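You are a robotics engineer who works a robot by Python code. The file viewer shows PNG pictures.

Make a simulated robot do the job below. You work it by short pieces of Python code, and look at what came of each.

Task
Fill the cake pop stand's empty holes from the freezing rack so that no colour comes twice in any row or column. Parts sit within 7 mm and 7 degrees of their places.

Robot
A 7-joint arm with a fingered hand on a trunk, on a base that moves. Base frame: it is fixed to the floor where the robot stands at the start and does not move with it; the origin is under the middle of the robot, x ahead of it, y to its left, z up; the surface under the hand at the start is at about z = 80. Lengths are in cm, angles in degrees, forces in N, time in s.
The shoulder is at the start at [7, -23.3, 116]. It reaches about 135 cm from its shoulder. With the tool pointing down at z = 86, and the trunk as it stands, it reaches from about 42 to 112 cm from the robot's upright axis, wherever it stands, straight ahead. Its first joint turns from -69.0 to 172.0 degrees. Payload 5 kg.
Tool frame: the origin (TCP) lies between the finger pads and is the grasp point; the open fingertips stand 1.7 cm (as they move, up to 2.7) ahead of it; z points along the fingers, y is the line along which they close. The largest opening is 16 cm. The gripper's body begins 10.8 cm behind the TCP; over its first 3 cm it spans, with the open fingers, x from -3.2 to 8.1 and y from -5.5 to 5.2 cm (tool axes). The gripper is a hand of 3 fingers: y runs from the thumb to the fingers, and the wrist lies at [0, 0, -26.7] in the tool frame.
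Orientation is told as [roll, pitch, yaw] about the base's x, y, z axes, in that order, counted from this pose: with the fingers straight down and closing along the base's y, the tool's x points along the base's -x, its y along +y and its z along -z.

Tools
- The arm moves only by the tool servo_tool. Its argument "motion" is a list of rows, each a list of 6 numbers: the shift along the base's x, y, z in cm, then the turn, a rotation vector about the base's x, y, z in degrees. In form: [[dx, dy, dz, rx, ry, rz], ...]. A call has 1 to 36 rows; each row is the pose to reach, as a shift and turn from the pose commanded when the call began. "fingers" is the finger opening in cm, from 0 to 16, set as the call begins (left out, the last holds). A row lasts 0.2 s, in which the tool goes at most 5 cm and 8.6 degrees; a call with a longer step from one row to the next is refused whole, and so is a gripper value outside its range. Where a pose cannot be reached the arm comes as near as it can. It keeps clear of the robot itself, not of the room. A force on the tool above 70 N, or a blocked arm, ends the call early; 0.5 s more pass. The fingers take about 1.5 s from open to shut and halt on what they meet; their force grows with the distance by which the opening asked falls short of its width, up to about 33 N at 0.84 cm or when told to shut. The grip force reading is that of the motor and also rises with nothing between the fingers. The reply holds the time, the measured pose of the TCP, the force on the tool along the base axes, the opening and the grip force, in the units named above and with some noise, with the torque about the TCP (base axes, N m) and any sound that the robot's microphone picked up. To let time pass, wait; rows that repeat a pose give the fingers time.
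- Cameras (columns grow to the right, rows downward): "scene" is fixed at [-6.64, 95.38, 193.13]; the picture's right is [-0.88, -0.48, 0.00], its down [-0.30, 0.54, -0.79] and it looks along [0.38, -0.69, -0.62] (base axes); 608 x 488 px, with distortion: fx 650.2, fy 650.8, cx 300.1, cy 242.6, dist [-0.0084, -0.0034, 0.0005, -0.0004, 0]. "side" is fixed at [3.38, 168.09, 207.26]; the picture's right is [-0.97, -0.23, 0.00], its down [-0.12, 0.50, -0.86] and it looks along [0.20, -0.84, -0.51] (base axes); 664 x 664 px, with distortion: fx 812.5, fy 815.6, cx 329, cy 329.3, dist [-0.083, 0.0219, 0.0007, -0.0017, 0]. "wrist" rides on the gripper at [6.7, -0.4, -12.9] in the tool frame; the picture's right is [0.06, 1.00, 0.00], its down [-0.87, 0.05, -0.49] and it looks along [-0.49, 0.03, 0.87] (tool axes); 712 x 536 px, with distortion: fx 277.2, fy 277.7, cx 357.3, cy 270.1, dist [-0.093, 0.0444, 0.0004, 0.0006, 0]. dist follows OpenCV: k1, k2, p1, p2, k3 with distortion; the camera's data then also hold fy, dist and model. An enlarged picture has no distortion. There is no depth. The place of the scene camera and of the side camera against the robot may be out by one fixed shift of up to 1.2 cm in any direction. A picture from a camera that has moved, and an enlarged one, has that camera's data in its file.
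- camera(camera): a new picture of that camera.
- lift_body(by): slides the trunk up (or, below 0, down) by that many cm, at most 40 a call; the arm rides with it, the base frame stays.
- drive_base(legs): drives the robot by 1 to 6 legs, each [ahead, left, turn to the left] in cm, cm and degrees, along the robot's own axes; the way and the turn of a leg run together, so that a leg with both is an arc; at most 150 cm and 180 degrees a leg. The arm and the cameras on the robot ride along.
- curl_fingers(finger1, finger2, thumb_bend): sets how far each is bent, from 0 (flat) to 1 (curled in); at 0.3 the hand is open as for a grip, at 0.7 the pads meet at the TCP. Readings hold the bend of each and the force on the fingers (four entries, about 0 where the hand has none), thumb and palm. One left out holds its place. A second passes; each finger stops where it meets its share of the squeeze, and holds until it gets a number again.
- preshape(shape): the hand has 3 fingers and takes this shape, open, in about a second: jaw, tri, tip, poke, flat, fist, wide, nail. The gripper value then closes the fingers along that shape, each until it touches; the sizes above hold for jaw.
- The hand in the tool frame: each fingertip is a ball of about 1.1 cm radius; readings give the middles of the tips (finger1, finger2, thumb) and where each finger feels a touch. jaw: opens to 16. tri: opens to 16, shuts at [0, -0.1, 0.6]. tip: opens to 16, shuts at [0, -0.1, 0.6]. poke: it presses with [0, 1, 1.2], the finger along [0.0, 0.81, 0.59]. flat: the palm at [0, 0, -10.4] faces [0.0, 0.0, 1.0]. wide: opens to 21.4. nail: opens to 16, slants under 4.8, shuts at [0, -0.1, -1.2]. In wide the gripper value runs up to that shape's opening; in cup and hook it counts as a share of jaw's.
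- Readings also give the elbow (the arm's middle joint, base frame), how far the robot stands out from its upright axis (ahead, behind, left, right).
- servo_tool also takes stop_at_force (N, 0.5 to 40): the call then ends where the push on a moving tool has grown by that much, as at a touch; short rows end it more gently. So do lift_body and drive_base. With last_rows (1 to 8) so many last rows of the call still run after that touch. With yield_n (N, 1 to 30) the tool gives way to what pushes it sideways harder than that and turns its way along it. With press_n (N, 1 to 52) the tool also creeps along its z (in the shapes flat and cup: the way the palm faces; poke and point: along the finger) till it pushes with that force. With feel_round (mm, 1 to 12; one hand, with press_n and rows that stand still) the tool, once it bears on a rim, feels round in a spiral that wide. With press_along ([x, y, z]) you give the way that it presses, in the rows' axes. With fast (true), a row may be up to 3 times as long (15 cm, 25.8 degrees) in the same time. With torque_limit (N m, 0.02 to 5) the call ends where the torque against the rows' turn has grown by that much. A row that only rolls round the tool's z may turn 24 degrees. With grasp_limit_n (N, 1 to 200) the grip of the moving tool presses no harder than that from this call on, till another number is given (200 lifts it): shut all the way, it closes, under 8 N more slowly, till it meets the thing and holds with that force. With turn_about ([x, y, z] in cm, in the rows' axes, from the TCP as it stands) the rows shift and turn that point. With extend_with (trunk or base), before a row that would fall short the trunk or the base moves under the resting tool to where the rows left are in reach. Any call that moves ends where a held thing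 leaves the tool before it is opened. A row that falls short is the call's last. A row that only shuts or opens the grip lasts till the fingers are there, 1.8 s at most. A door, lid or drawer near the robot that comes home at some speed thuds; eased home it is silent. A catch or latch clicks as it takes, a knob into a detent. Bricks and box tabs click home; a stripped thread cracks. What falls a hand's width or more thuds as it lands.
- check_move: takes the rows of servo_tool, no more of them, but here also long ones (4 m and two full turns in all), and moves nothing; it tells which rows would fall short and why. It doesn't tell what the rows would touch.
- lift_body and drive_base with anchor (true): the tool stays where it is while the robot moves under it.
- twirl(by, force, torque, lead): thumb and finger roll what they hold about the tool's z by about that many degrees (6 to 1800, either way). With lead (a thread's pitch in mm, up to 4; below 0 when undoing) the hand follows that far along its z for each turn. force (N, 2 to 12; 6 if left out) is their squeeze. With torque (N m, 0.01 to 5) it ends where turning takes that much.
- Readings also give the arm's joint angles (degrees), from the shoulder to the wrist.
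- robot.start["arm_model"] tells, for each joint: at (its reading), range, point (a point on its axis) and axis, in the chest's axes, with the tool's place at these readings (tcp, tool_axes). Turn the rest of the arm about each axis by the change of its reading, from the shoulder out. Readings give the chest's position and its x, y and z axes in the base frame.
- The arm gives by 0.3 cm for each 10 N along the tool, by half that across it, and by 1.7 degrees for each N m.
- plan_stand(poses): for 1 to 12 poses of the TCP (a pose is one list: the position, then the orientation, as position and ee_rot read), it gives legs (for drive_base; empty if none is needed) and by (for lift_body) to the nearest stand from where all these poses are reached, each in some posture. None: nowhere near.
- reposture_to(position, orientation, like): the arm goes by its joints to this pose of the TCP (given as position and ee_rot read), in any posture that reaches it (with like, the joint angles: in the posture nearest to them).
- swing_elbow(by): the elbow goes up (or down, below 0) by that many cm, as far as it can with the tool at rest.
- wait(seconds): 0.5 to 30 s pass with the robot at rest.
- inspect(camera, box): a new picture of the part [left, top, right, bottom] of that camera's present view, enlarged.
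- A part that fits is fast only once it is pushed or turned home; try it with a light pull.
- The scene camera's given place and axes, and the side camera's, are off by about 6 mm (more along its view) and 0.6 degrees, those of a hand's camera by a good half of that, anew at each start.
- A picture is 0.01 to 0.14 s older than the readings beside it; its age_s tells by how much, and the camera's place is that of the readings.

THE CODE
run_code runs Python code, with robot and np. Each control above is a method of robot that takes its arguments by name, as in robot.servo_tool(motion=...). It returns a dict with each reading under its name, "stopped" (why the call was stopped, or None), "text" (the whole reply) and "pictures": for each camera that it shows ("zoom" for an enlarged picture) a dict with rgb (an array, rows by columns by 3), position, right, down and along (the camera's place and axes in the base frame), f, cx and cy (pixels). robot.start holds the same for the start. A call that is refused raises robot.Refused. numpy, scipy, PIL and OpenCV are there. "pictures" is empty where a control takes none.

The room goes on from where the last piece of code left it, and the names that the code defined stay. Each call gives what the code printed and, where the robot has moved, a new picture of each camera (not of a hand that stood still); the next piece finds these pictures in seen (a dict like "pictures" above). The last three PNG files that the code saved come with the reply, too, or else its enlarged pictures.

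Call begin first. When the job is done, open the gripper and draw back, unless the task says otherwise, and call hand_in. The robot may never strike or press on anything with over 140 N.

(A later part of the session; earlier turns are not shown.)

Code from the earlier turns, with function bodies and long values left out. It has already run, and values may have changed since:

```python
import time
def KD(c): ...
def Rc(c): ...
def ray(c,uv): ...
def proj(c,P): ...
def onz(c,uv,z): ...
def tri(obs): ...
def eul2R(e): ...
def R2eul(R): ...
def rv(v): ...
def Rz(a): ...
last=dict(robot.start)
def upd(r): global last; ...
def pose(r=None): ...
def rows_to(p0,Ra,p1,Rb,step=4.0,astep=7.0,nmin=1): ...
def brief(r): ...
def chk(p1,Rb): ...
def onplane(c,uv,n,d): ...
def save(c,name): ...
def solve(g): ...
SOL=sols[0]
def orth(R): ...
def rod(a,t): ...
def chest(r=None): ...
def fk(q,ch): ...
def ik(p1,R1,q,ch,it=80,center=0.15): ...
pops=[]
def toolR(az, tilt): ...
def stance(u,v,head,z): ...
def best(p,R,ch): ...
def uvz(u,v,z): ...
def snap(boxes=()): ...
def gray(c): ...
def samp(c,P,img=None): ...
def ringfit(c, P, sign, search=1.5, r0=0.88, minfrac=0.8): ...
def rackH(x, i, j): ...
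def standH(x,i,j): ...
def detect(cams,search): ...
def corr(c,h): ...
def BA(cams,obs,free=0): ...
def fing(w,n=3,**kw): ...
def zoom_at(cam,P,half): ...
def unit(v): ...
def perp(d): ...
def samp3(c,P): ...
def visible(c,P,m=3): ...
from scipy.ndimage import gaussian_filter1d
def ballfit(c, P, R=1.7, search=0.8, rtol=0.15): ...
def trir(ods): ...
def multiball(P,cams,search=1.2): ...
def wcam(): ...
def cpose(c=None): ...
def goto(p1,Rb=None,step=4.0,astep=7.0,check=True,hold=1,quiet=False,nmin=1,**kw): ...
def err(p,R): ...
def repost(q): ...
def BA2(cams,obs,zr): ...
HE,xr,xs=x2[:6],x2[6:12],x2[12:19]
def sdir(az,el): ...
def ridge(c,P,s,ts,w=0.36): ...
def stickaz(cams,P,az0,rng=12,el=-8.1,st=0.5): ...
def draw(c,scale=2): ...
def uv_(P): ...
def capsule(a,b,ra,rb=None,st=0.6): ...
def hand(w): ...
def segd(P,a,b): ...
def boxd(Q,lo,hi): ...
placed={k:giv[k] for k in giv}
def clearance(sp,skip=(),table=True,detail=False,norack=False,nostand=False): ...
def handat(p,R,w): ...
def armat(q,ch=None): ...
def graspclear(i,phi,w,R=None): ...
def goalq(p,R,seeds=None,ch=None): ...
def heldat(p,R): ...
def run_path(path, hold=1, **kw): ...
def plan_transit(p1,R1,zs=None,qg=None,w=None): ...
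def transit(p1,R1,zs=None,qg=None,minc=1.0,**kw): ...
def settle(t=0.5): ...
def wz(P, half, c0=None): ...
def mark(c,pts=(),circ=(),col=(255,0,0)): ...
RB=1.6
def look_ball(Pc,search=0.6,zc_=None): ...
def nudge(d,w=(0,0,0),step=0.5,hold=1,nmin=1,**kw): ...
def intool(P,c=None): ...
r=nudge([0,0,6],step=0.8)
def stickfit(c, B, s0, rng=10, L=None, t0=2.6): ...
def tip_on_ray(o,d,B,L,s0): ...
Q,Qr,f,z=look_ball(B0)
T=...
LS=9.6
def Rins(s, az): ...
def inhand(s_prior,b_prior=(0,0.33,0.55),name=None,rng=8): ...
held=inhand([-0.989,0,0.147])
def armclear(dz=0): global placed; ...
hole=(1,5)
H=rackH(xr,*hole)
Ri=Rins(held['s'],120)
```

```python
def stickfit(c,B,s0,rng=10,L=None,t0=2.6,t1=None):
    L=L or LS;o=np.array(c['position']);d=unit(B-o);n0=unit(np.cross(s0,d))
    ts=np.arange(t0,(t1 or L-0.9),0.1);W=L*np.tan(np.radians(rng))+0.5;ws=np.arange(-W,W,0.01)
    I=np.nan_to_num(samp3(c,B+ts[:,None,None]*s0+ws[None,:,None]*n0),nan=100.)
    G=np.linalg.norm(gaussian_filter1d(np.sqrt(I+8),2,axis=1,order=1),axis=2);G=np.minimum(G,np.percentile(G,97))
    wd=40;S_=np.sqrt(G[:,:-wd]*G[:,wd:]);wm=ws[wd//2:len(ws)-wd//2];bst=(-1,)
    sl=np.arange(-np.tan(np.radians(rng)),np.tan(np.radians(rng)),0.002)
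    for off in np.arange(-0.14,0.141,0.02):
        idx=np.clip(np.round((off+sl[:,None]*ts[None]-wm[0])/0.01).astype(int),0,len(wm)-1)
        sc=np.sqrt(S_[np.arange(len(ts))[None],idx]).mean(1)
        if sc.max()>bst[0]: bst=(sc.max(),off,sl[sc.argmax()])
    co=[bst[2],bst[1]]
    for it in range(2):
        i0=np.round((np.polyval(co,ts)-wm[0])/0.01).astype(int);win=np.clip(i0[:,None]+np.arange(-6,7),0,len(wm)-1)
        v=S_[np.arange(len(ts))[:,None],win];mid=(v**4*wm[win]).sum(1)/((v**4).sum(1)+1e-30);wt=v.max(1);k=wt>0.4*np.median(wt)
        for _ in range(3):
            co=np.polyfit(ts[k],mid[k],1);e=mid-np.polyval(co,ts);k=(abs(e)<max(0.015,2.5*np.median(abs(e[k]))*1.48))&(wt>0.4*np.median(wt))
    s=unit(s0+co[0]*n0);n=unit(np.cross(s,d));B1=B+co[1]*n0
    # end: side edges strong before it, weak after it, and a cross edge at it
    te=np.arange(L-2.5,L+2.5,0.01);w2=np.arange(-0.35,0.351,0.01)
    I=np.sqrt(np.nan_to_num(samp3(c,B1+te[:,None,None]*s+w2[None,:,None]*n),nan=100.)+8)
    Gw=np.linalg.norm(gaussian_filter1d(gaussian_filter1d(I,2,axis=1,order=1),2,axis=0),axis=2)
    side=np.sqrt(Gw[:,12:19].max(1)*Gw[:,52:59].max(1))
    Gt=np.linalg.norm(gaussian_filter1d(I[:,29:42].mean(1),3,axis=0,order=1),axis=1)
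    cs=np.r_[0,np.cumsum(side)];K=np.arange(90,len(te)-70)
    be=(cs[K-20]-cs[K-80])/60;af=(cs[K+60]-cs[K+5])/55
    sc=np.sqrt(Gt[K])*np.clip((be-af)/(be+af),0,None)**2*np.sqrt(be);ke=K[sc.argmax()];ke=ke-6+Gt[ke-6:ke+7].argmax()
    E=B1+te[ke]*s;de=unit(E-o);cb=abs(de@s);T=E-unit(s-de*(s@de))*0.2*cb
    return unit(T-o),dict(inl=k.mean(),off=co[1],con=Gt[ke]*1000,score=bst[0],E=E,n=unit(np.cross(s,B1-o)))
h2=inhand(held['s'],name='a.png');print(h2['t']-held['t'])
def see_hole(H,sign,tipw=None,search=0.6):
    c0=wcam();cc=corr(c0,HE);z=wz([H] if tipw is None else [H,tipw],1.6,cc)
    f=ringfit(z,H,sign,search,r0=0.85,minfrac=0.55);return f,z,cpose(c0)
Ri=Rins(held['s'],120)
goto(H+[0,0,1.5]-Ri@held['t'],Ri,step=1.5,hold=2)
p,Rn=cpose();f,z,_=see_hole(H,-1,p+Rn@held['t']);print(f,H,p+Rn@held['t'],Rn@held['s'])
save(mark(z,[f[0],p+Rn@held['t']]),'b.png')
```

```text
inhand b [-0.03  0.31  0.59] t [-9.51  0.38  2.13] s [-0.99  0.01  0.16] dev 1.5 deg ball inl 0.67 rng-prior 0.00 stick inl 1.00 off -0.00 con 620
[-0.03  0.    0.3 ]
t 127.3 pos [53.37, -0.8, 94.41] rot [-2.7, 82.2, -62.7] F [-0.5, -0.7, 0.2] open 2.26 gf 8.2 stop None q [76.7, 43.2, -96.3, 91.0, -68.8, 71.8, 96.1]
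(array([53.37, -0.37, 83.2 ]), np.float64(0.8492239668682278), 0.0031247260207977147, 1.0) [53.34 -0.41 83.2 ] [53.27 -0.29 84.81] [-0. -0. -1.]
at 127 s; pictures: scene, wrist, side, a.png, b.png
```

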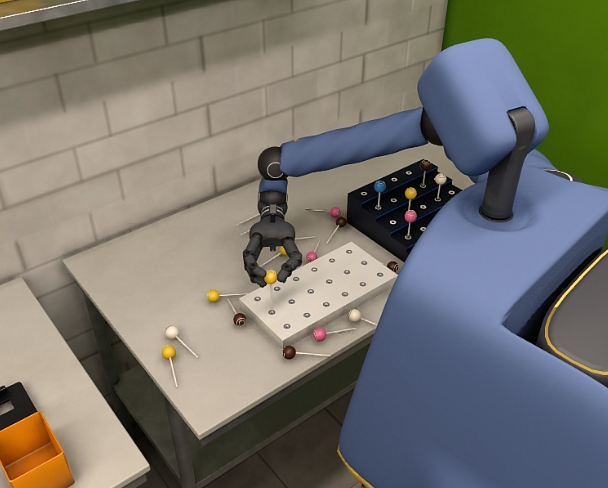

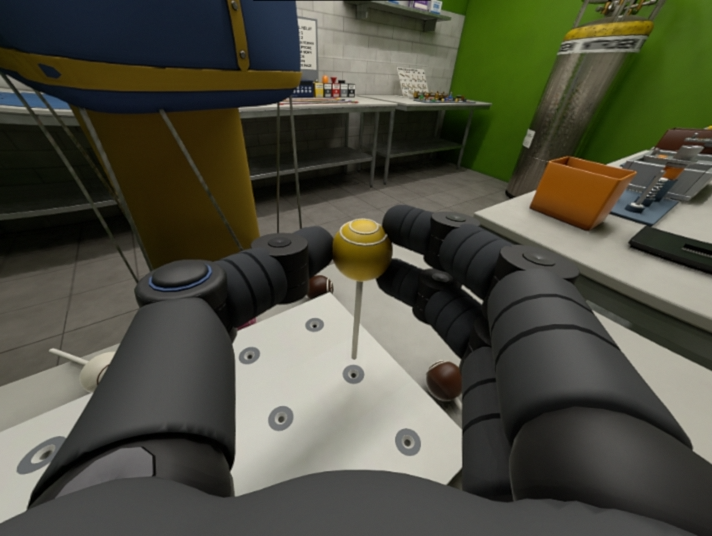

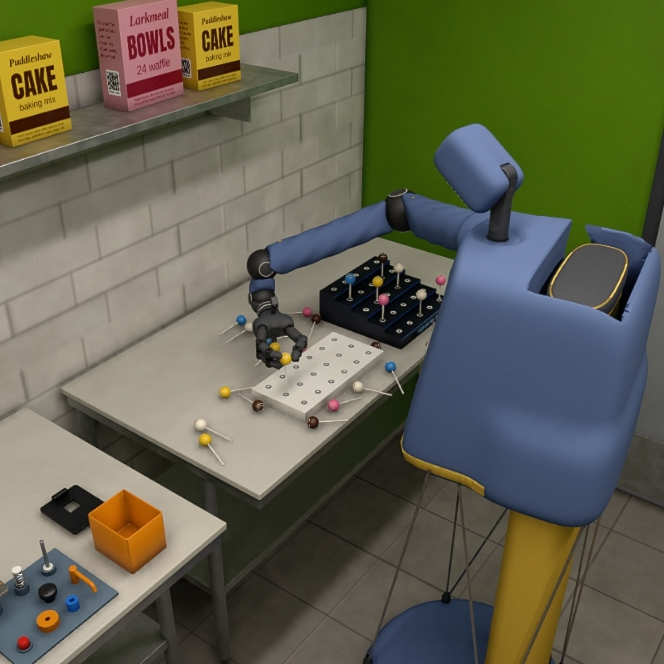

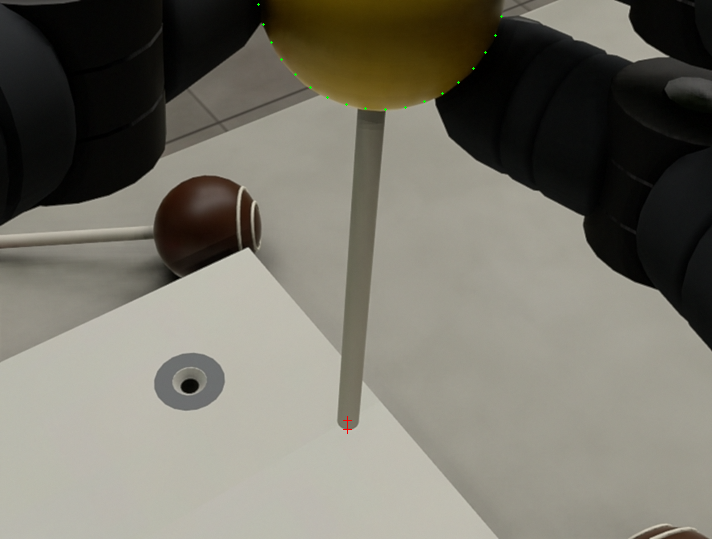

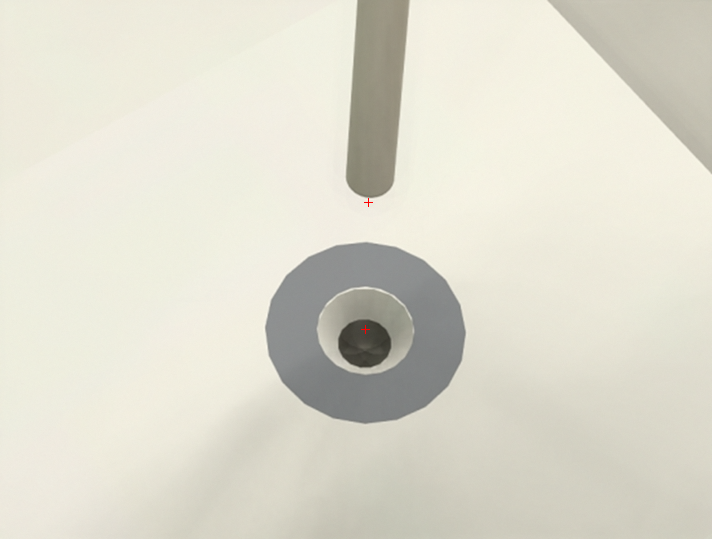

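```python
def minrot(a,b):
    c=np.cross(a,b);s=np.linalg.norm(c)
    return np.zeros(3) if s<1e-9 else c/s*np.degrees(np.arctan2(s,a@b))
def align(H,sign,above=1.2,tol=0.045,n=4,rng=4):
    global held
    for k in range(n):
        h=inhand(held['s'],rng=rng);assert np.linalg.norm(h['t']-held['t'])<0.7,'tip jumped'
        held.update(h);p,Rn=cpose();tip=p+Rn@held['t']
        f,z,_=see_hole(H,sign,tip);assert f is not None,'no ring'
        Hm=f[0];w=minrot(Rn@held['s'],np.array([0,0,-1.]));e=Hm-tip
        print('  hole-model',(Hm-H)[:2],'r %.3f'%f[1],'tip->hole',e,'lean %.2f'%np.linalg.norm(w))
        if np.linalg.norm(e[:2])<tol and np.linalg.norm(w)<0.6 and -e[2]<above+0.5: break
        if k==n-1: assert np.linalg.norm(e[:2])<0.12;break
        if np.linalg.norm(w)<0.35: w=w*0
        p1=Hm+[0,0,above]-rv(w)@Rn@held['t'];nudge(p1-p,w,step=0.6,hold=2,nmin=2)
    return Hm,tip,mark(z,[Hm,tip])
Hm,tip,im=align(H,-1);save(im,'a.png')
p0=cpose()[0];gap=tip[2]-H[2]
r=nudge([0,0,-(gap+1.0)],step=0.15,hold=0,stop_at_force=2.5);brief(r);print('depth',p0[2]-cpose()[0][2]-gap,settle()['ft_force'])
save(wz(H+[0,0,1],2.5),'b.png')
```

```text
inhand b [-0.04  0.31  0.6 ] t [-9.52  0.38  2.14] s [-0.99  0.01  0.16] dev 1.5 deg ball inl 0.64 rng-prior 0.02 stick inl 1.00 off -0.01 con 740
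  hole-model [0.03 0.04] r 0.850 tip->hole [ 0.25 -0.36 -1.54] lean 1.59
inhand b [-0.03  0.31  0.59] t [-9.61  0.34  1.25] s [-1.    0.    0.07] dev 5.3 deg ball inl 0.60 rng-prior -0.01 stick inl 1.00 off -0.00 con 1252
Traceback (most recent call last):
  File "code29", line 17, in <module>
    Hm,tip,im=align(H,-1);save(im,'a.png')
              ~~~~~^^^^^^
  File "code29", line 7, in align
    h=inhand(held['s'],rng=rng);assert np.linalg.norm(h['t']-held['t'])<0.7,'tip jumped'
                                       ^^^^^^^^^^^^^^^^^^^^^^^^^^^^^^^^^^^^
AssertionError: tip jumped
at 128 s; pictures: scene, wrist, side, 219_zoom.png, 222_zoom.png, 223_zoom.png
```

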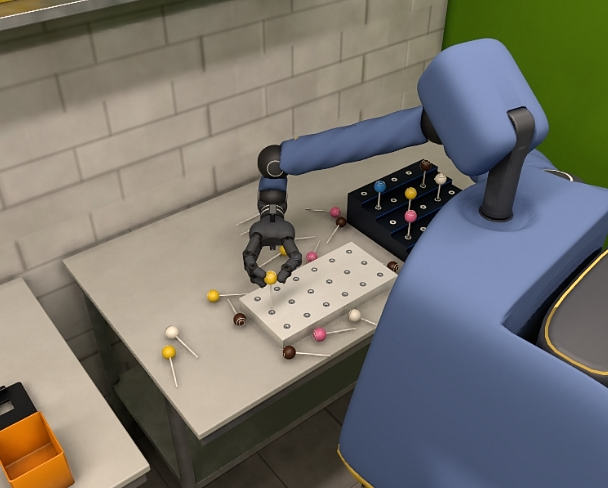

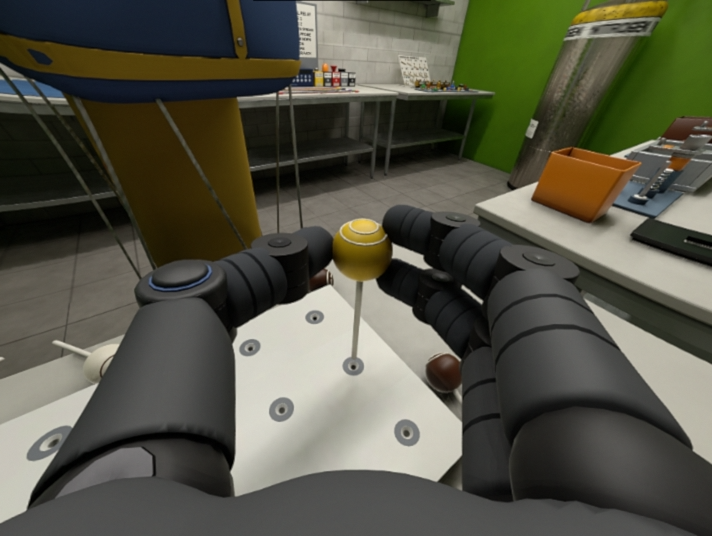

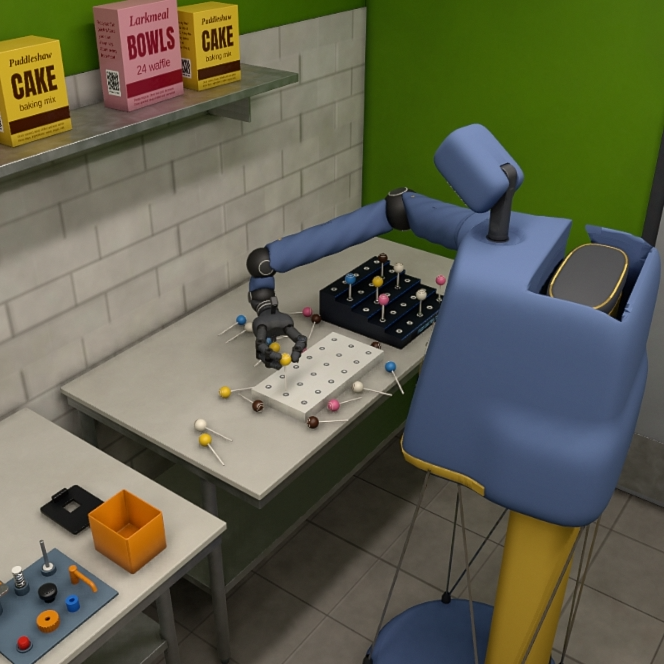

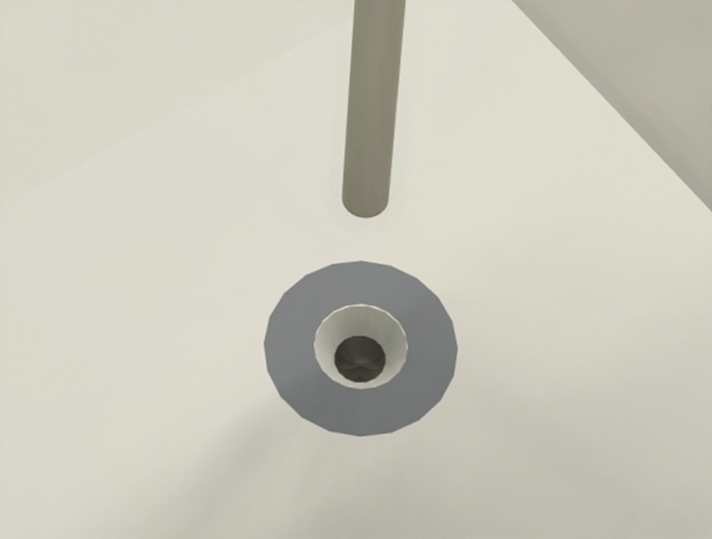

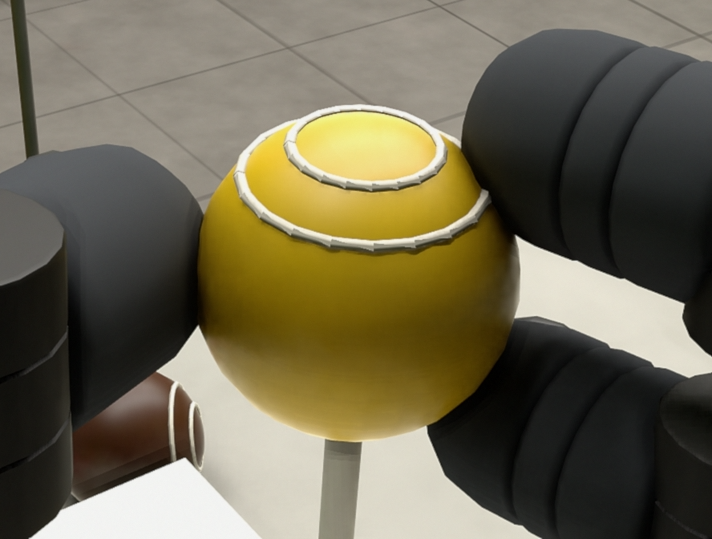

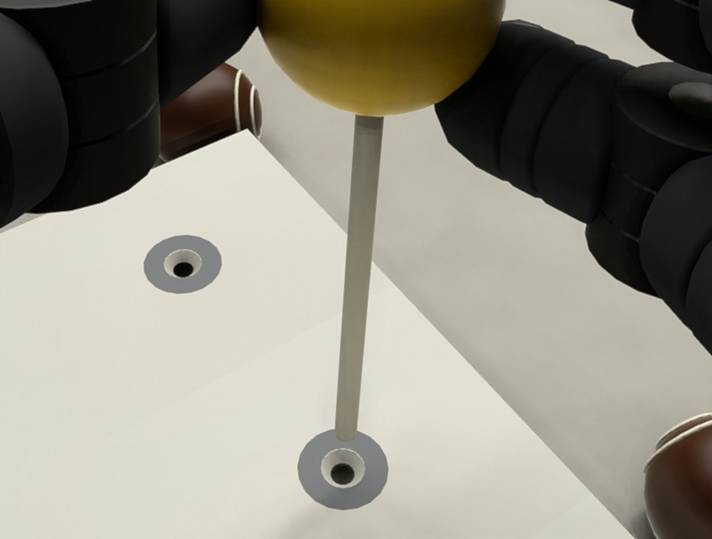

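```python
nudge([0,0,0.6],hold=2)
Hm,tip,im=align(H,-1,above=1.8);save(im,'a.png')
p0=cpose()[0];gap=tip[2]-H[2]
r=nudge([0,0,-(gap+1.0)],step=0.15,hold=0,stop_at_force=2.5);brief(r);print('depth',p0[2]-cpose()[0][2]-gap,settle()['ft_force'])
save(wz(H+[0,0,1],2.5),'b.png')
```

```text
inhand b [-0.03  0.31  0.58] t [-9.52  0.38  2.08] s [-0.99  0.01  0.16] dev 0.3 deg ball inl 0.68 rng-prior -0.01 stick inl 1.00 off -0.00 con 580
  hole-model [-0.    0.03] r 0.849 tip->hole [-0.02  0.18 -1.83] lean 0.47
inhand b [-0.03  0.34  0.58] t [-9.54  0.35  1.9 ] s [-0.99  0.    0.14] dev 1.1 deg ball inl 0.67 rng-prior -0.01 stick inl 1.00 off -0.00 con 635
  hole-model [ 0.23 -0.06] r 0.847 tip->hole [-0.06  0.09 -1.72] lean 1.08
inhand b [-0.03  0.35  0.58] t [-9.53  0.35  1.96] s [-0.99  0.    0.14] dev 0.4 deg ball inl 0.68 rng-prior -0.01 stick inl 1.00 off -0.00 con 707
  hole-model [0.12 0.06] r 0.849 tip->hole [ 0.04 -0.05 -1.76] lean 0.61
inhand b [-0.03  0.35  0.59] t [-9.55  0.34  1.86] s [-0.99 -0.    0.13] dev 0.6 deg ball inl 0.62 rng-prior -0.00 stick inl 1.00 off -0.00 con 613
  hole-model [ 0.18 -0.07] r 0.849 tip->hole [-0.1   0.18 -1.85] lean 0.80
Traceback (most recent call last):
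  File "code30", line 2, in <module>
    Hm,tip,im=align(H,-1,above=1.8);save(im,'a.png')
              ~~~~~^^^^^^^^^^^^^^^^
  File "code29", line 13, in align
    if k==n-1: assert np.linalg.norm(e[:2])<0.12;break
                      ^^^^^^^^^^^^^^^^^^^^^^^^^^
AssertionError
at 132 s; pictures: scene, wrist, side, 248_zoom.png, 249_zoom.png, 252_zoom.png
```

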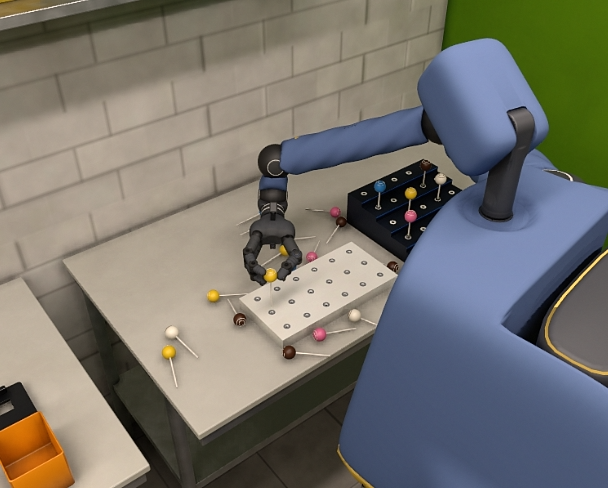

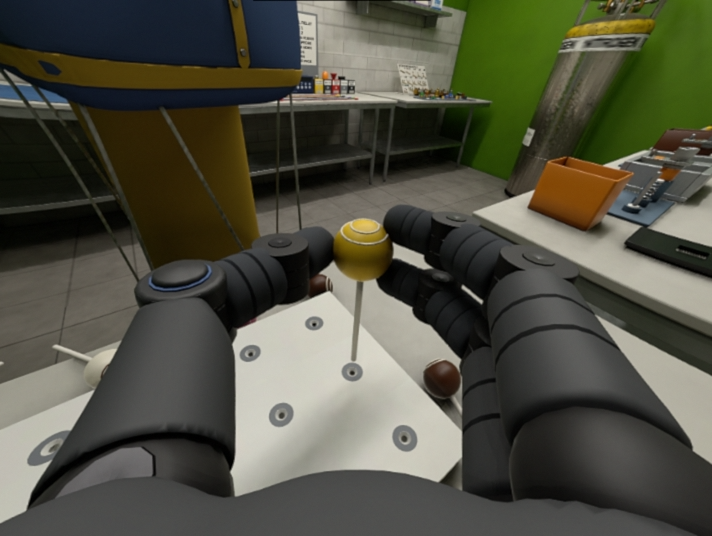

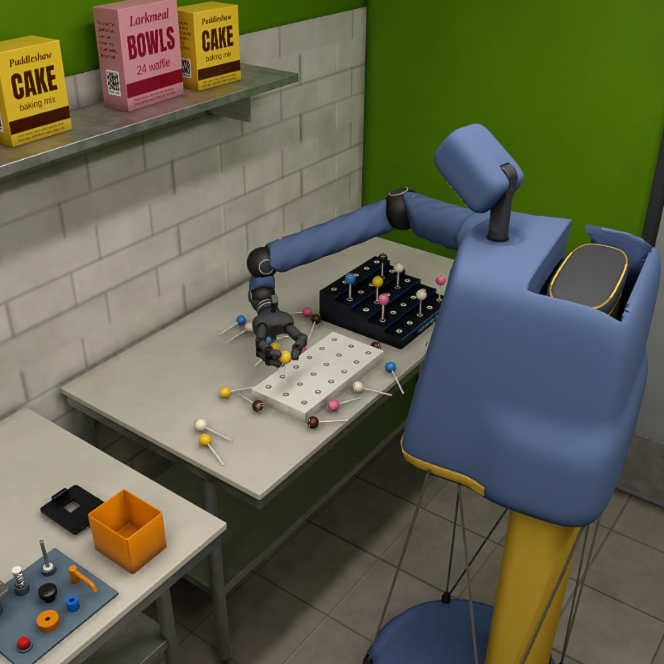

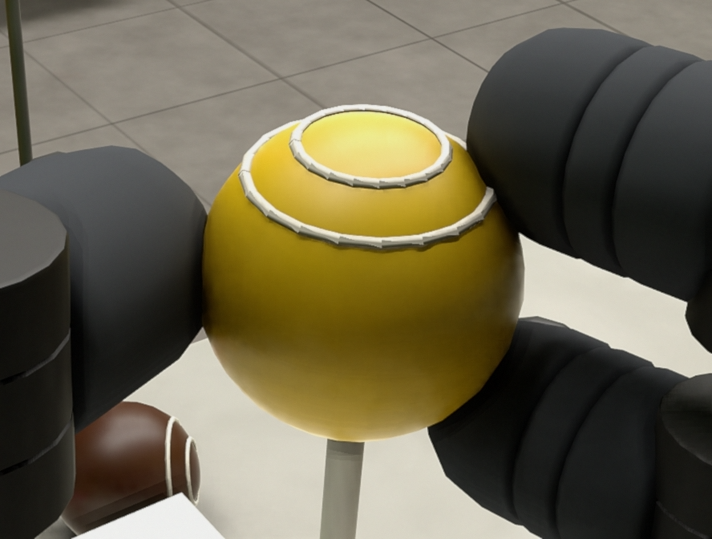

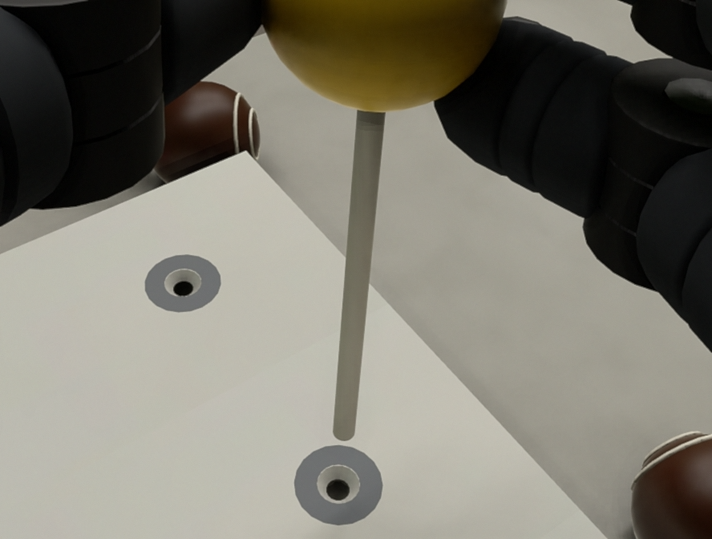

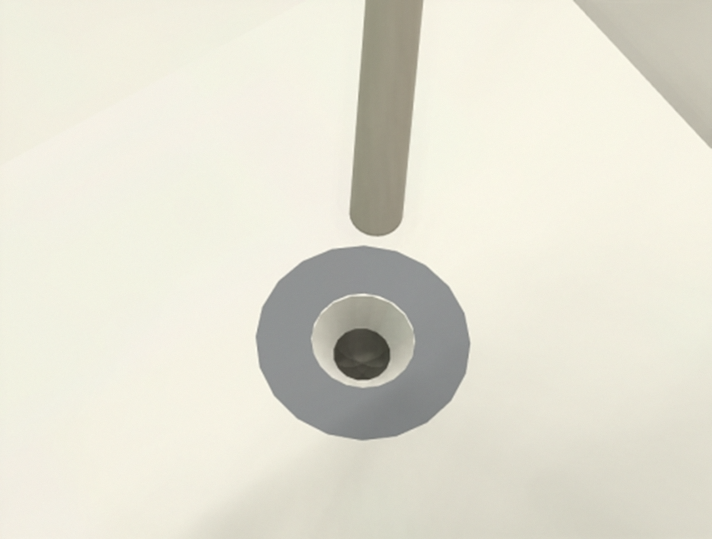

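```python
def meas():
    h=inhand(held['s'],rng=4);p,Rn=cpose();tip=p+Rn@h['t'];f,z,_=see_hole(H,-1,tip)
    print('    p',p,'hole-model',(f[0]-H)[:2],'tip->hole',f[0]-tip,'s',Rn@h['s']*57.3,last['fingertips'],last['finger_force'])
    return h
meas()
for k in range(3):
    settle(1.0);meas()
print('zero row');nudge([0,0,0],hold=1);meas()
print('up');nudge([0,0,0.5],hold=3);meas();settle(1.0);meas()
```

```text
inhand b [-0.03  0.35  0.59] t [-9.54  0.34  1.86] s [-0.99 -0.    0.13] dev 0.0 deg ball inl 0.62 rng-prior -0.01 stick inl 1.00 off -0.00 con 666
    p [53.53 -1.22 94.76] hole-model [ 0.18 -0.07] tip->hole [-0.1   0.18 -1.85] s [  0.47  -0.62 -57.29] [[1.53, 2.26, 0.56], [-1.49, 2.22, 0.55], [0.03, -2.27, 0.48]] 7.8
inhand b [-0.03  0.35  0.59] t [-9.55  0.34  1.86] s [-0.99 -0.    0.13] dev 0.0 deg ball inl 0.67 rng-prior -0.00 stick inl 1.00 off -0.00 con 635
    p [53.52 -1.22 94.76] hole-model [ 0.18 -0.05] tip->hole [-0.09  0.19 -1.85] s [  0.47  -0.61 -57.29] [[1.53, 2.26, 0.56], [-1.49, 2.22, 0.55], [0.03, -2.27, 0.48]] 8.0
inhand b [-0.03  0.35  0.58] t [-9.54  0.35  1.86] s [-0.99 -0.    0.13] dev 0.1 deg ball inl 0.70 rng-prior -0.03 stick inl 1.00 off -0.00 con 642
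    p [53.52 -1.22 94.76] hole-model [ 0.18 -0.06] tip->hole [-0.09  0.18 -1.86] s [  0.46  -0.57 -57.3 ] [[1.53, 2.26, 0.56], [-1.49, 2.22, 0.55], [0.03, -2.27, 0.48]] 7.6
inhand b [-0.03  0.35  0.58] t [-9.54  0.34  1.87] s [-0.99 -0.    0.13] dev 0.1 deg ball inl 0.67 rng-prior -0.01 stick inl 1.00 off -0.00 con 656
    p [53.52 -1.22 94.76] hole-model [ 0.18 -0.06] tip->hole [-0.09  0.18 -1.85] s [  0.45  -0.58 -57.3 ] [[1.53, 2.26, 0.56], [-1.49, 2.22, 0.55], [0.03, -2.27, 0.48]] 8.2
zero row
inhand b [-0.03  0.35  0.59] t [-9.54  0.34  1.87] s [-0.99 -0.    0.13] dev 0.1 deg ball inl 0.66 rng-prior -0.01 stick inl 1.00 off -0.00 con 647
    p [53.52 -1.22 94.76] hole-model [ 0.18 -0.06] tip->hole [-0.09  0.18 -1.85] s [  0.45  -0.58 -57.3 ] [[1.53, 2.26, 0.56], [-1.49, 2.22, 0.55], [0.03, -2.27, 0.48]] 8.1
up
inhand b [-0.03  0.35  0.58] t [-9.53  0.35  1.96] s [-0.99  0.    0.14] dev 0.6 deg ball inl 0.72 rng-prior -0.02 stick inl 1.00 off -0.00 con 657
    p [53.47 -1.19 95.23] hole-model [ 0.19 -0.07] tip->hole [ 0.02  0.06 -2.32] s [  0.14  -0.09 -57.3 ] [[1.53, 2.26, 0.56], [-1.49, 2.22, 0.55], [0.03, -2.27, 0.48]] 8.1
inhand b [-0.03  0.32  0.59] t [-9.53  0.36  1.96] s [-0.99  0.    0.14] dev 0.7 deg ball inl 0.69 rng-prior -0.01 stick inl 1.00 off -0.00 con 685
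    p [53.46 -1.19 95.23] hole-model [ 0.18 -0.07] tip->hole [ 0.02  0.05 -2.32] s [  0.34   0.02 -57.3 ] [[1.53, 2.26, 0.56], [-1.52, 2.05, 0.63], [0.03, -2.27, 0.48]] 7.9
at 137 s; pictures: scene, wrist, side, 297_zoom.png, 298_zoom.png, 301_zoom.png
```

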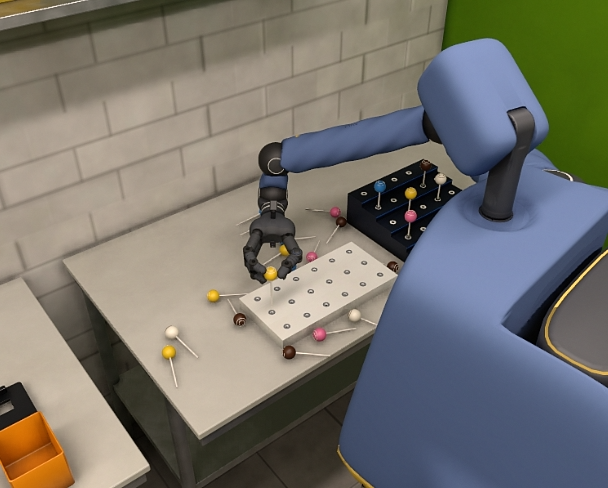

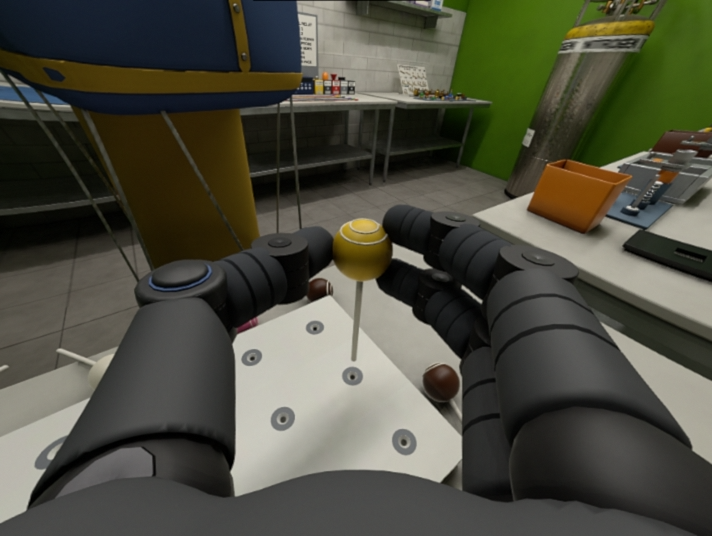

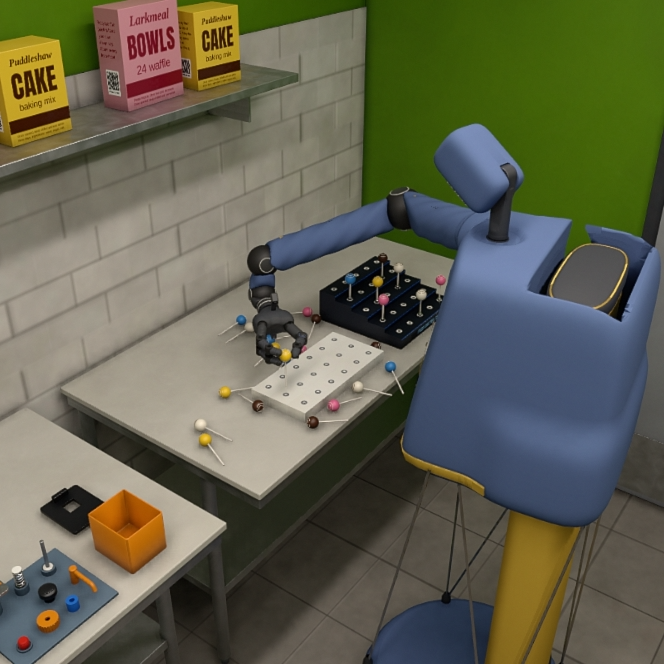

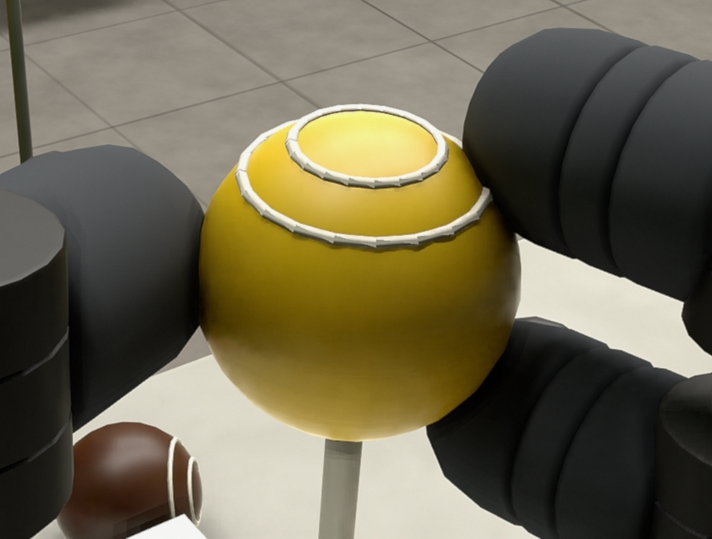

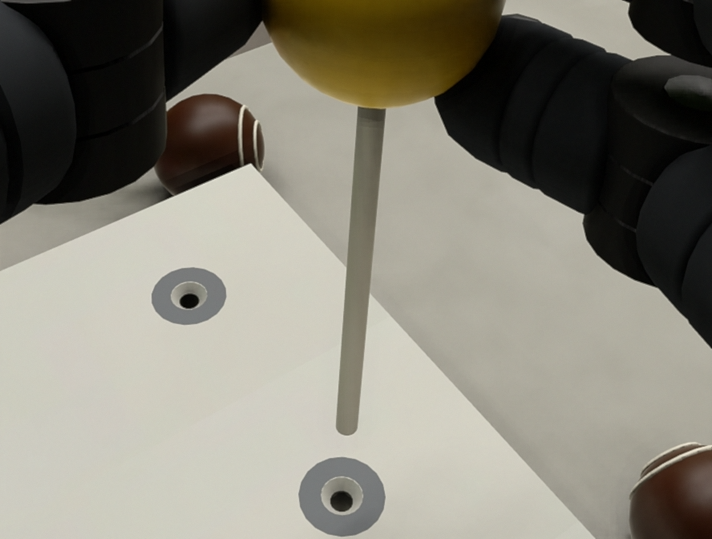

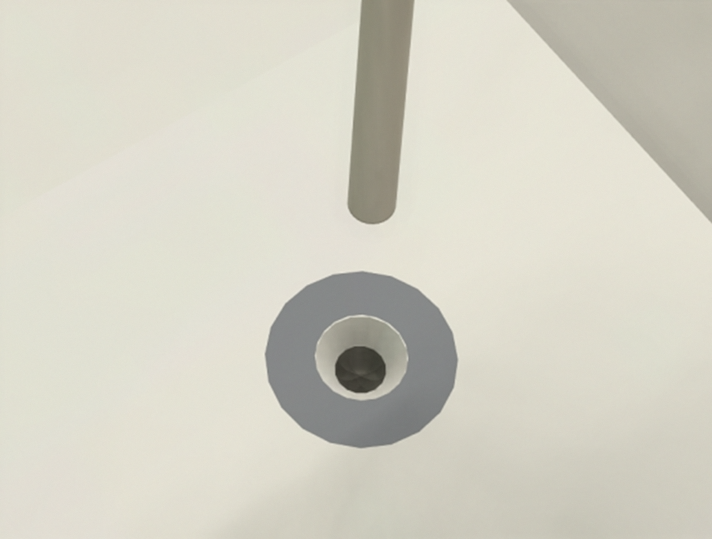

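```python
held.update(inhand(held['s'],rng=4))
def tipz(): p,Rn=cpose();return (p+Rn@held['t'])[2]
r=nudge([0.02,0.05,-(tipz()-H[2]-0.6)],step=0.4,hold=1)
r=nudge([0,0,-1.6],step=0.15,hold=0,stop_at_force=2.5);brief(r);print('depth',H[2]-tipz(),settle()['ft_force'])
save(wz(H+[0,0,1],2.5),'a.png')
if not r['stopped']:
    r=nudge([0,0,-2.0],step=0.12,hold=0,stop_at_force=2.5);brief(r);print('depth',H[2]-tipz(),settle()['ft_force'])
    save(wz([H,H+[0,0,7]],2.5),'b.png')
```

```text
inhand b [-0.03  0.32  0.59] t [-9.53  0.36  1.96] s [-0.99  0.    0.14] dev 0.7 deg ball inl 0.69 rng-prior -0.01 stick inl 1.00 off -0.00 con 655
t 141.2 pos [53.43, -0.98, 91.99] rot [0.7, 81.6, -59.2] F [-0.3, 0.4, -0.1] open 2.24 gf 7.9 stop None q [76.2, 42.3, -98.1, 89.2, -69.2, 71.3, 93.1]
depth 1.0453517034410709 [0.0, -0.2, -1.5]
t 145.6 pos [53.38, -0.93, 90.2] rot [0.7, 81.6, -59.2] F [0.3, 0.2, 0.0] open 2.24 gf 8.5 stop stopped in row 17: the force on the tool changed by as much as was asked; the commanded pose now lies on the row's line, as far along as the tool got q [76.0, 41.5, -100.0, 88.1, -68.2, 71.5, 92.0]
depth 2.57812665927041 [-0.5, -0.3, -0.6]
at 146 s; pictures: scene, wrist, side, a.png, b.png
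```

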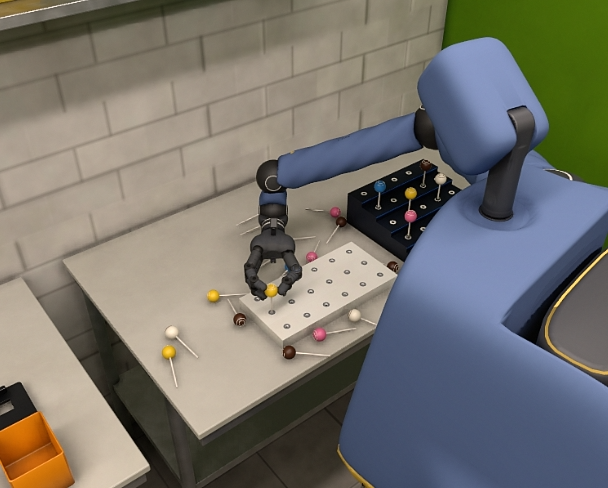

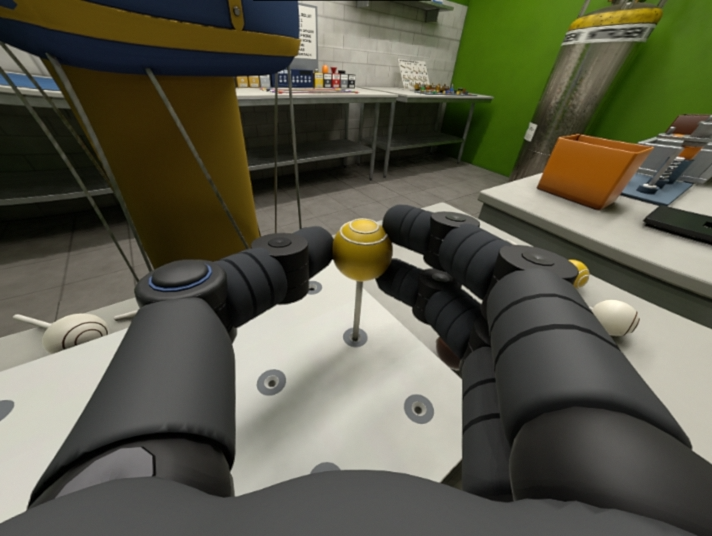

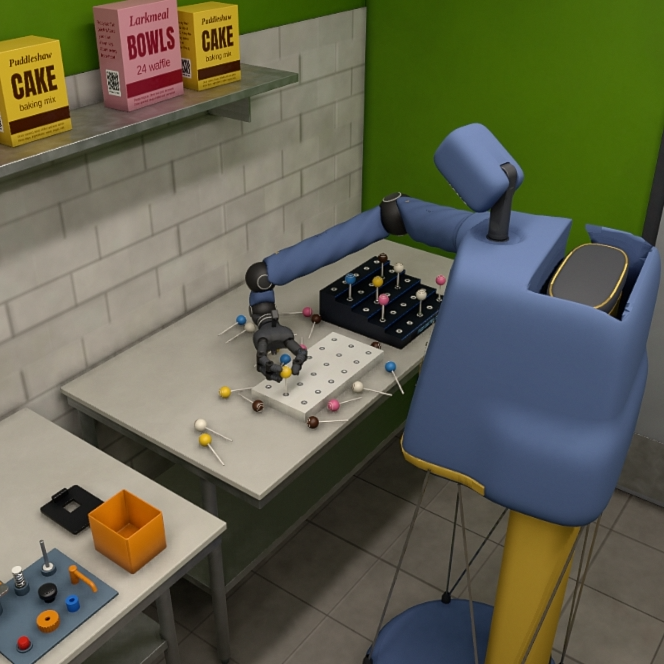

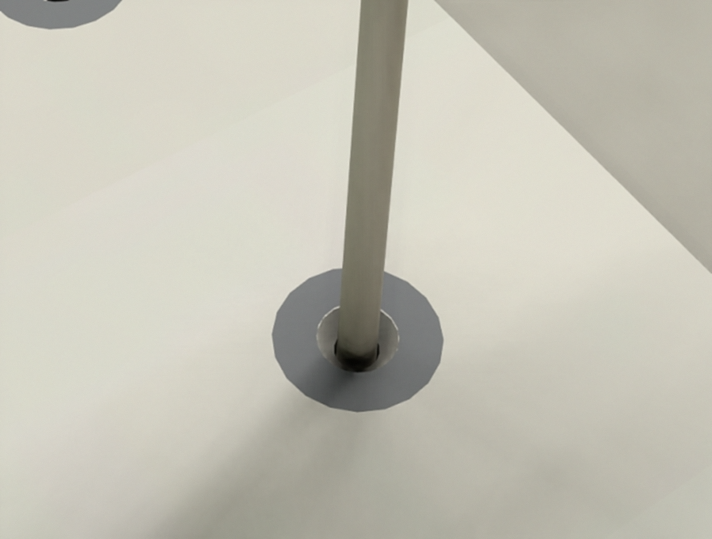

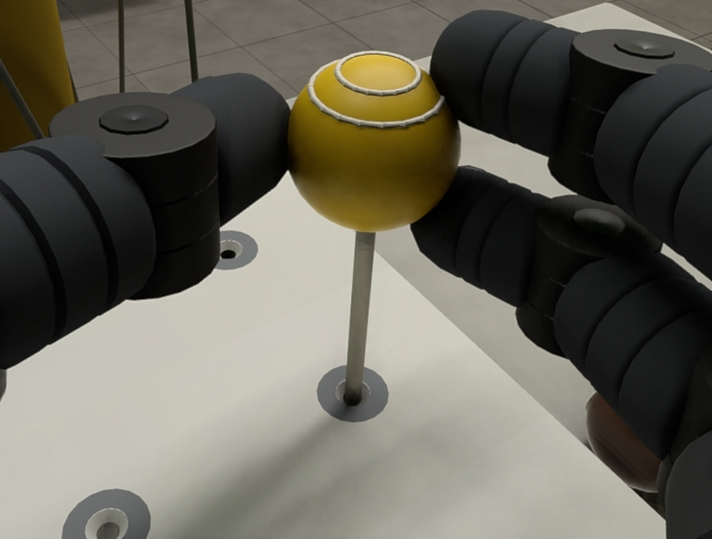

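```python
r=fing(4.6,4);brief(r)
pops[8].update(state='rack',c=H+[0,0,7.0],s=np.array([0,0,-1.]));held=None
r=nudge([0,0,6],step=1.0);brief(r)
BT=np.array([0,0.3,0.55])
def standyaws(k,w=3.4,full=True,yaws=range(-180,180,3)):
    global placed
    old=placed
    if full: placed={a:'x' for a in SOL}
    out=[]
    for y in yaws:
        R=toolR(y,0);p=standH(xs,*k)+[0,0,7.0]-R@BT
        out.append((y,min(clearance(handat(p+[0,0,dz],R,w),skip=[k])[0] for dz in (0,1.5))))
    placed=old;return out
o=standyaws((2,2));print([(y,c) for y,c in o if c>0.0])
for k in [(0,0),(0,4),(4,0),(4,3),(2,2)]:
    print(k,[(y,round(goalq(standH(xs,*k)+[0,0,zz],toolR(y,0))[0])) for y in (-68,22,112) for zz in (7.5,20)])
```

```text
t 148.1 pos [53.37, -0.92, 90.21] rot [0.7, 81.6, -59.2] F [0.2, -0.2, -0.5] open 4.38 gf 0.0 stop None q [76.0, 41.5, -100.0, 88.1, -68.2, 71.5, 92.0]
t 149.7 pos [53.4, -1.1, 96.28] rot [0.8, 81.5, -59.4] F [-0.5, -0.7, -0.3] open 4.38 gf 0.1 stop None q [77.1, 43.9, -94.6, 92.0, -69.7, 71.3, 96.9]
[(18, 0.09), (21, 0.22), (24, 0.36), (27, 0.52), (30, 0.37), (33, 0.13), (102, 0.22), (105, 0.46), (108, 0.46), (111, 0.31), (114, 0.17), (117, 0.04)]
(0, 0) [(-68, 2), (-68, -1), (22, 2), (22, -1), (112, 2), (112, -1)]
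(0, 4) [(-68, -1), (-68, -1), (22, -1), (22, -1), (112, -1), (112, -1)]
(4, 0) [(-68, -1), (-68, -1), (22, -1), (22, -1), (112, -1), (112, -1)]
(4, 3) [(-68, -1), (-68, -1), (22, -1), (22, -1), (112, -1), (112, -1)]
(2, 2) [(-68, -1), (-68, -1), (22, -1), (22, -1), (112, -1), (112, -1)]
at 150 s; pictures: scene, wrist, side
```

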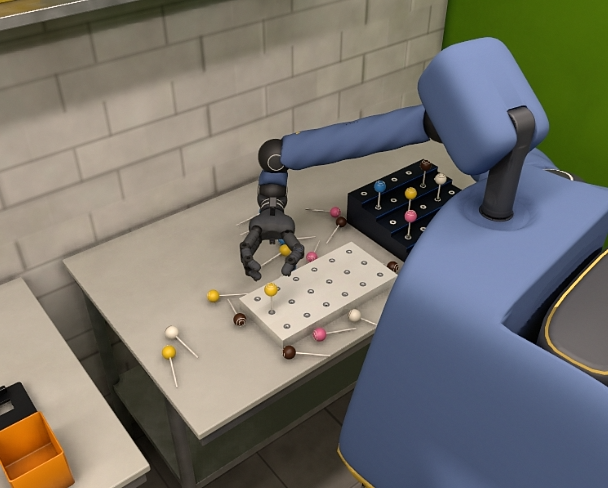

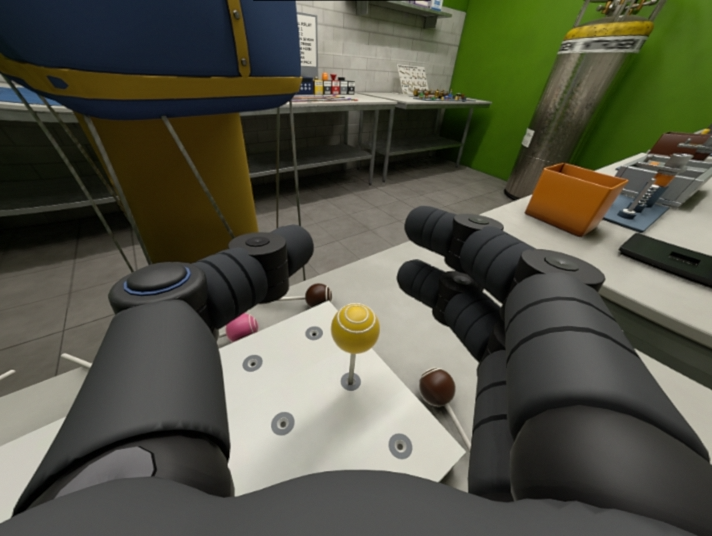

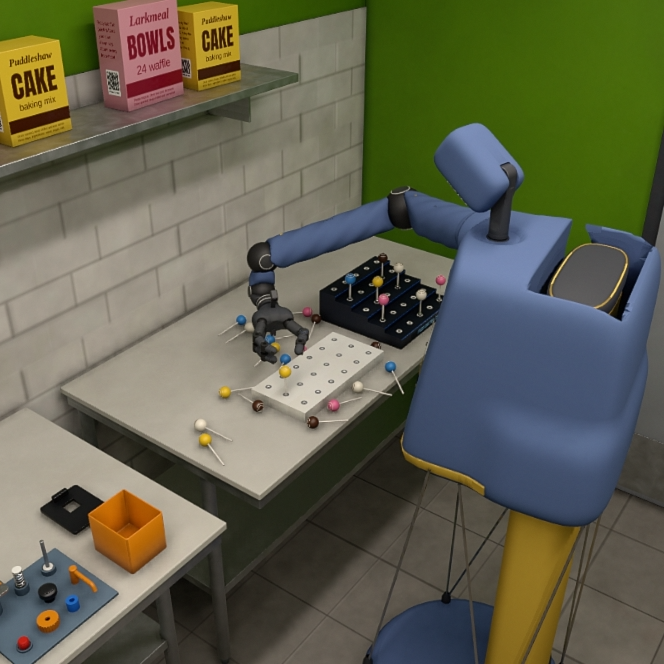

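```python
s_nom=unit([-0.99,0,0.14]);t_nom=np.array([-9.53,0.35,1.92])
def mg(p,R,ch,seeds):
    m,q=goalq(p,R,seeds,ch);return round(m),q
sd=[np.array([90,35,-100,100,-60,10,0.])]
t0=time.time();res=[]
for head in (-35,-50,-65):
  for (u,v) in [(-8,20),(-8,5),(-15,10),(-2,10),(-8,-10)]:
    for zz in (138,150):
        ch=stance(u,v,head,zz)
        a=[mg(np.r_[standH(xs,*k)[:2],z],toolR(27,0),ch,sd)[0] for k in [(0,0),(0,4),(4,0),(4,4)] for z in (96,111)]
        b=[mg(rackH(xr,1,5)+[0,0,z],toolR(27,0),ch,sd)[0] for z in (7.5,25)]
        Ri=Rins(s_nom,120);m,q=mg(rackH(xr,1,5)-[0,0,2.6]-Ri@t_nom,Ri,ch,[np.array([80,45,-100,94,-60,75,100.])])
        print(head,u,v,zz,a,b,m)
print(time.time()-t0)
```

```text
-35 -8 20 138 [13, 10, 10, 5, 9, 5, 5, -1] [19, 20] 25
-35 -8 20 150 [15, 12, 14, 9, 13, 8, 12, 3] [17, 19] 15
-35 -8 5 138 [15, 13, 12, 8, 13, 10, 7, 2] [15, 16] 24
-35 -8 5 150 [16, 15, 14, 11, 14, 12, 13, 6] [15, 15] 18
-35 -15 10 138 [14, 12, 11, 7, 13, 11, 8, 3] [18, 20] 22
-35 -15 10 150 [15, 14, 14, 10, 15, 13, 13, 7] [16, 19] 14
-35 -2 10 138 [14, 12, 10, 6, 7, 4, 4, -1] [19, 21] 26
-35 -2 10 150 [15, 14, 14, 9, 13, 6, 12, 2] [16, 19] 26
-35 -8 -10 138 [17, 16, 14, 11, 14, 11, 11, 8] [0, 2] 12
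-35 -8 -10 150 [17, 17, 15, 13, 16, 13, 13, 10] [1, 0] 6
-50 -8 20 138 [15, 14, 11, 9, 14, 13, 11, 7] [15, 17] 14
-50 -8 20 150 [16, 15, 13, 11, 15, 14, 14, 10] [15, 15] 6
-50 -8 5 138 [16, 16, 14, 12, 17, 17, 13, 10] [0, 2] 5
-50 -8 5 150 [16, 16, 15, 13, 17, 17, 15, 12] [1, 1] 1
-50 -15 10 138 [15, 14, 12, 10, 16, 16, 13, 10] [4, 5] 4
-50 -15 10 150 [15, 15, 13, 11, 17, 16, 15, 12] [4, 4] -1
-50 -2 10 138 [16, 16, 13, 11, 15, 12, 11, 7] [5, 8] 13
-50 -2 10 150 [17, 16, 15, 13, 16, 14, 14, 10] [6, 6] 7
-50 -8 -10 138 [17, 18, 16, 15, 19, 19, 15, 15] [-1, -1] -1
-50 -8 -10 150 [16, 17, 16, 15, 18, 20, 16, 15] [-1, -1] -1
-65 -8 20 138 [15, 15, 10, 9, 17, 17, 14, 12] [1, 3] -1
-65 -8 20 150 [14, 15, 12, 10, 17, 17, 16, 14] [2, 1] -1
-65 -8 5 138 [14, 14, 14, 13, 19, 20, 16, 15] [-1, -1] -1
-65 -8 5 150 [14, 14, 13, 14, 18, 19, 16, 16] [-1, -1] -1
-65 -15 10 138 [9, 9, 12, 12, 18, 19, 15, 15] [-1, -1] -1
-65 -15 10 150 [8, 9, 8, 11, 17, 19, 16, 15] [-1, -1] -1
-65 -2 10 138 [17, 18, 14, 14, 18, 19, 15, 14] [-1, -1] -1
-65 -2 10 150 [16, 17, 15, 14, 17, 19, 16, 15] [-1, -1] -1
-65 -8 -10 138 [4, 5, 15, 16, 17, 20, 18, 18] [-1, -1] -1
-65 -8 -10 150 [4, 4, 14, 15, 17, 17, 17, 18] [-1, -1] -1
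8.710870265960693
at 150 s; pictures: none, as the robot has not moved
```

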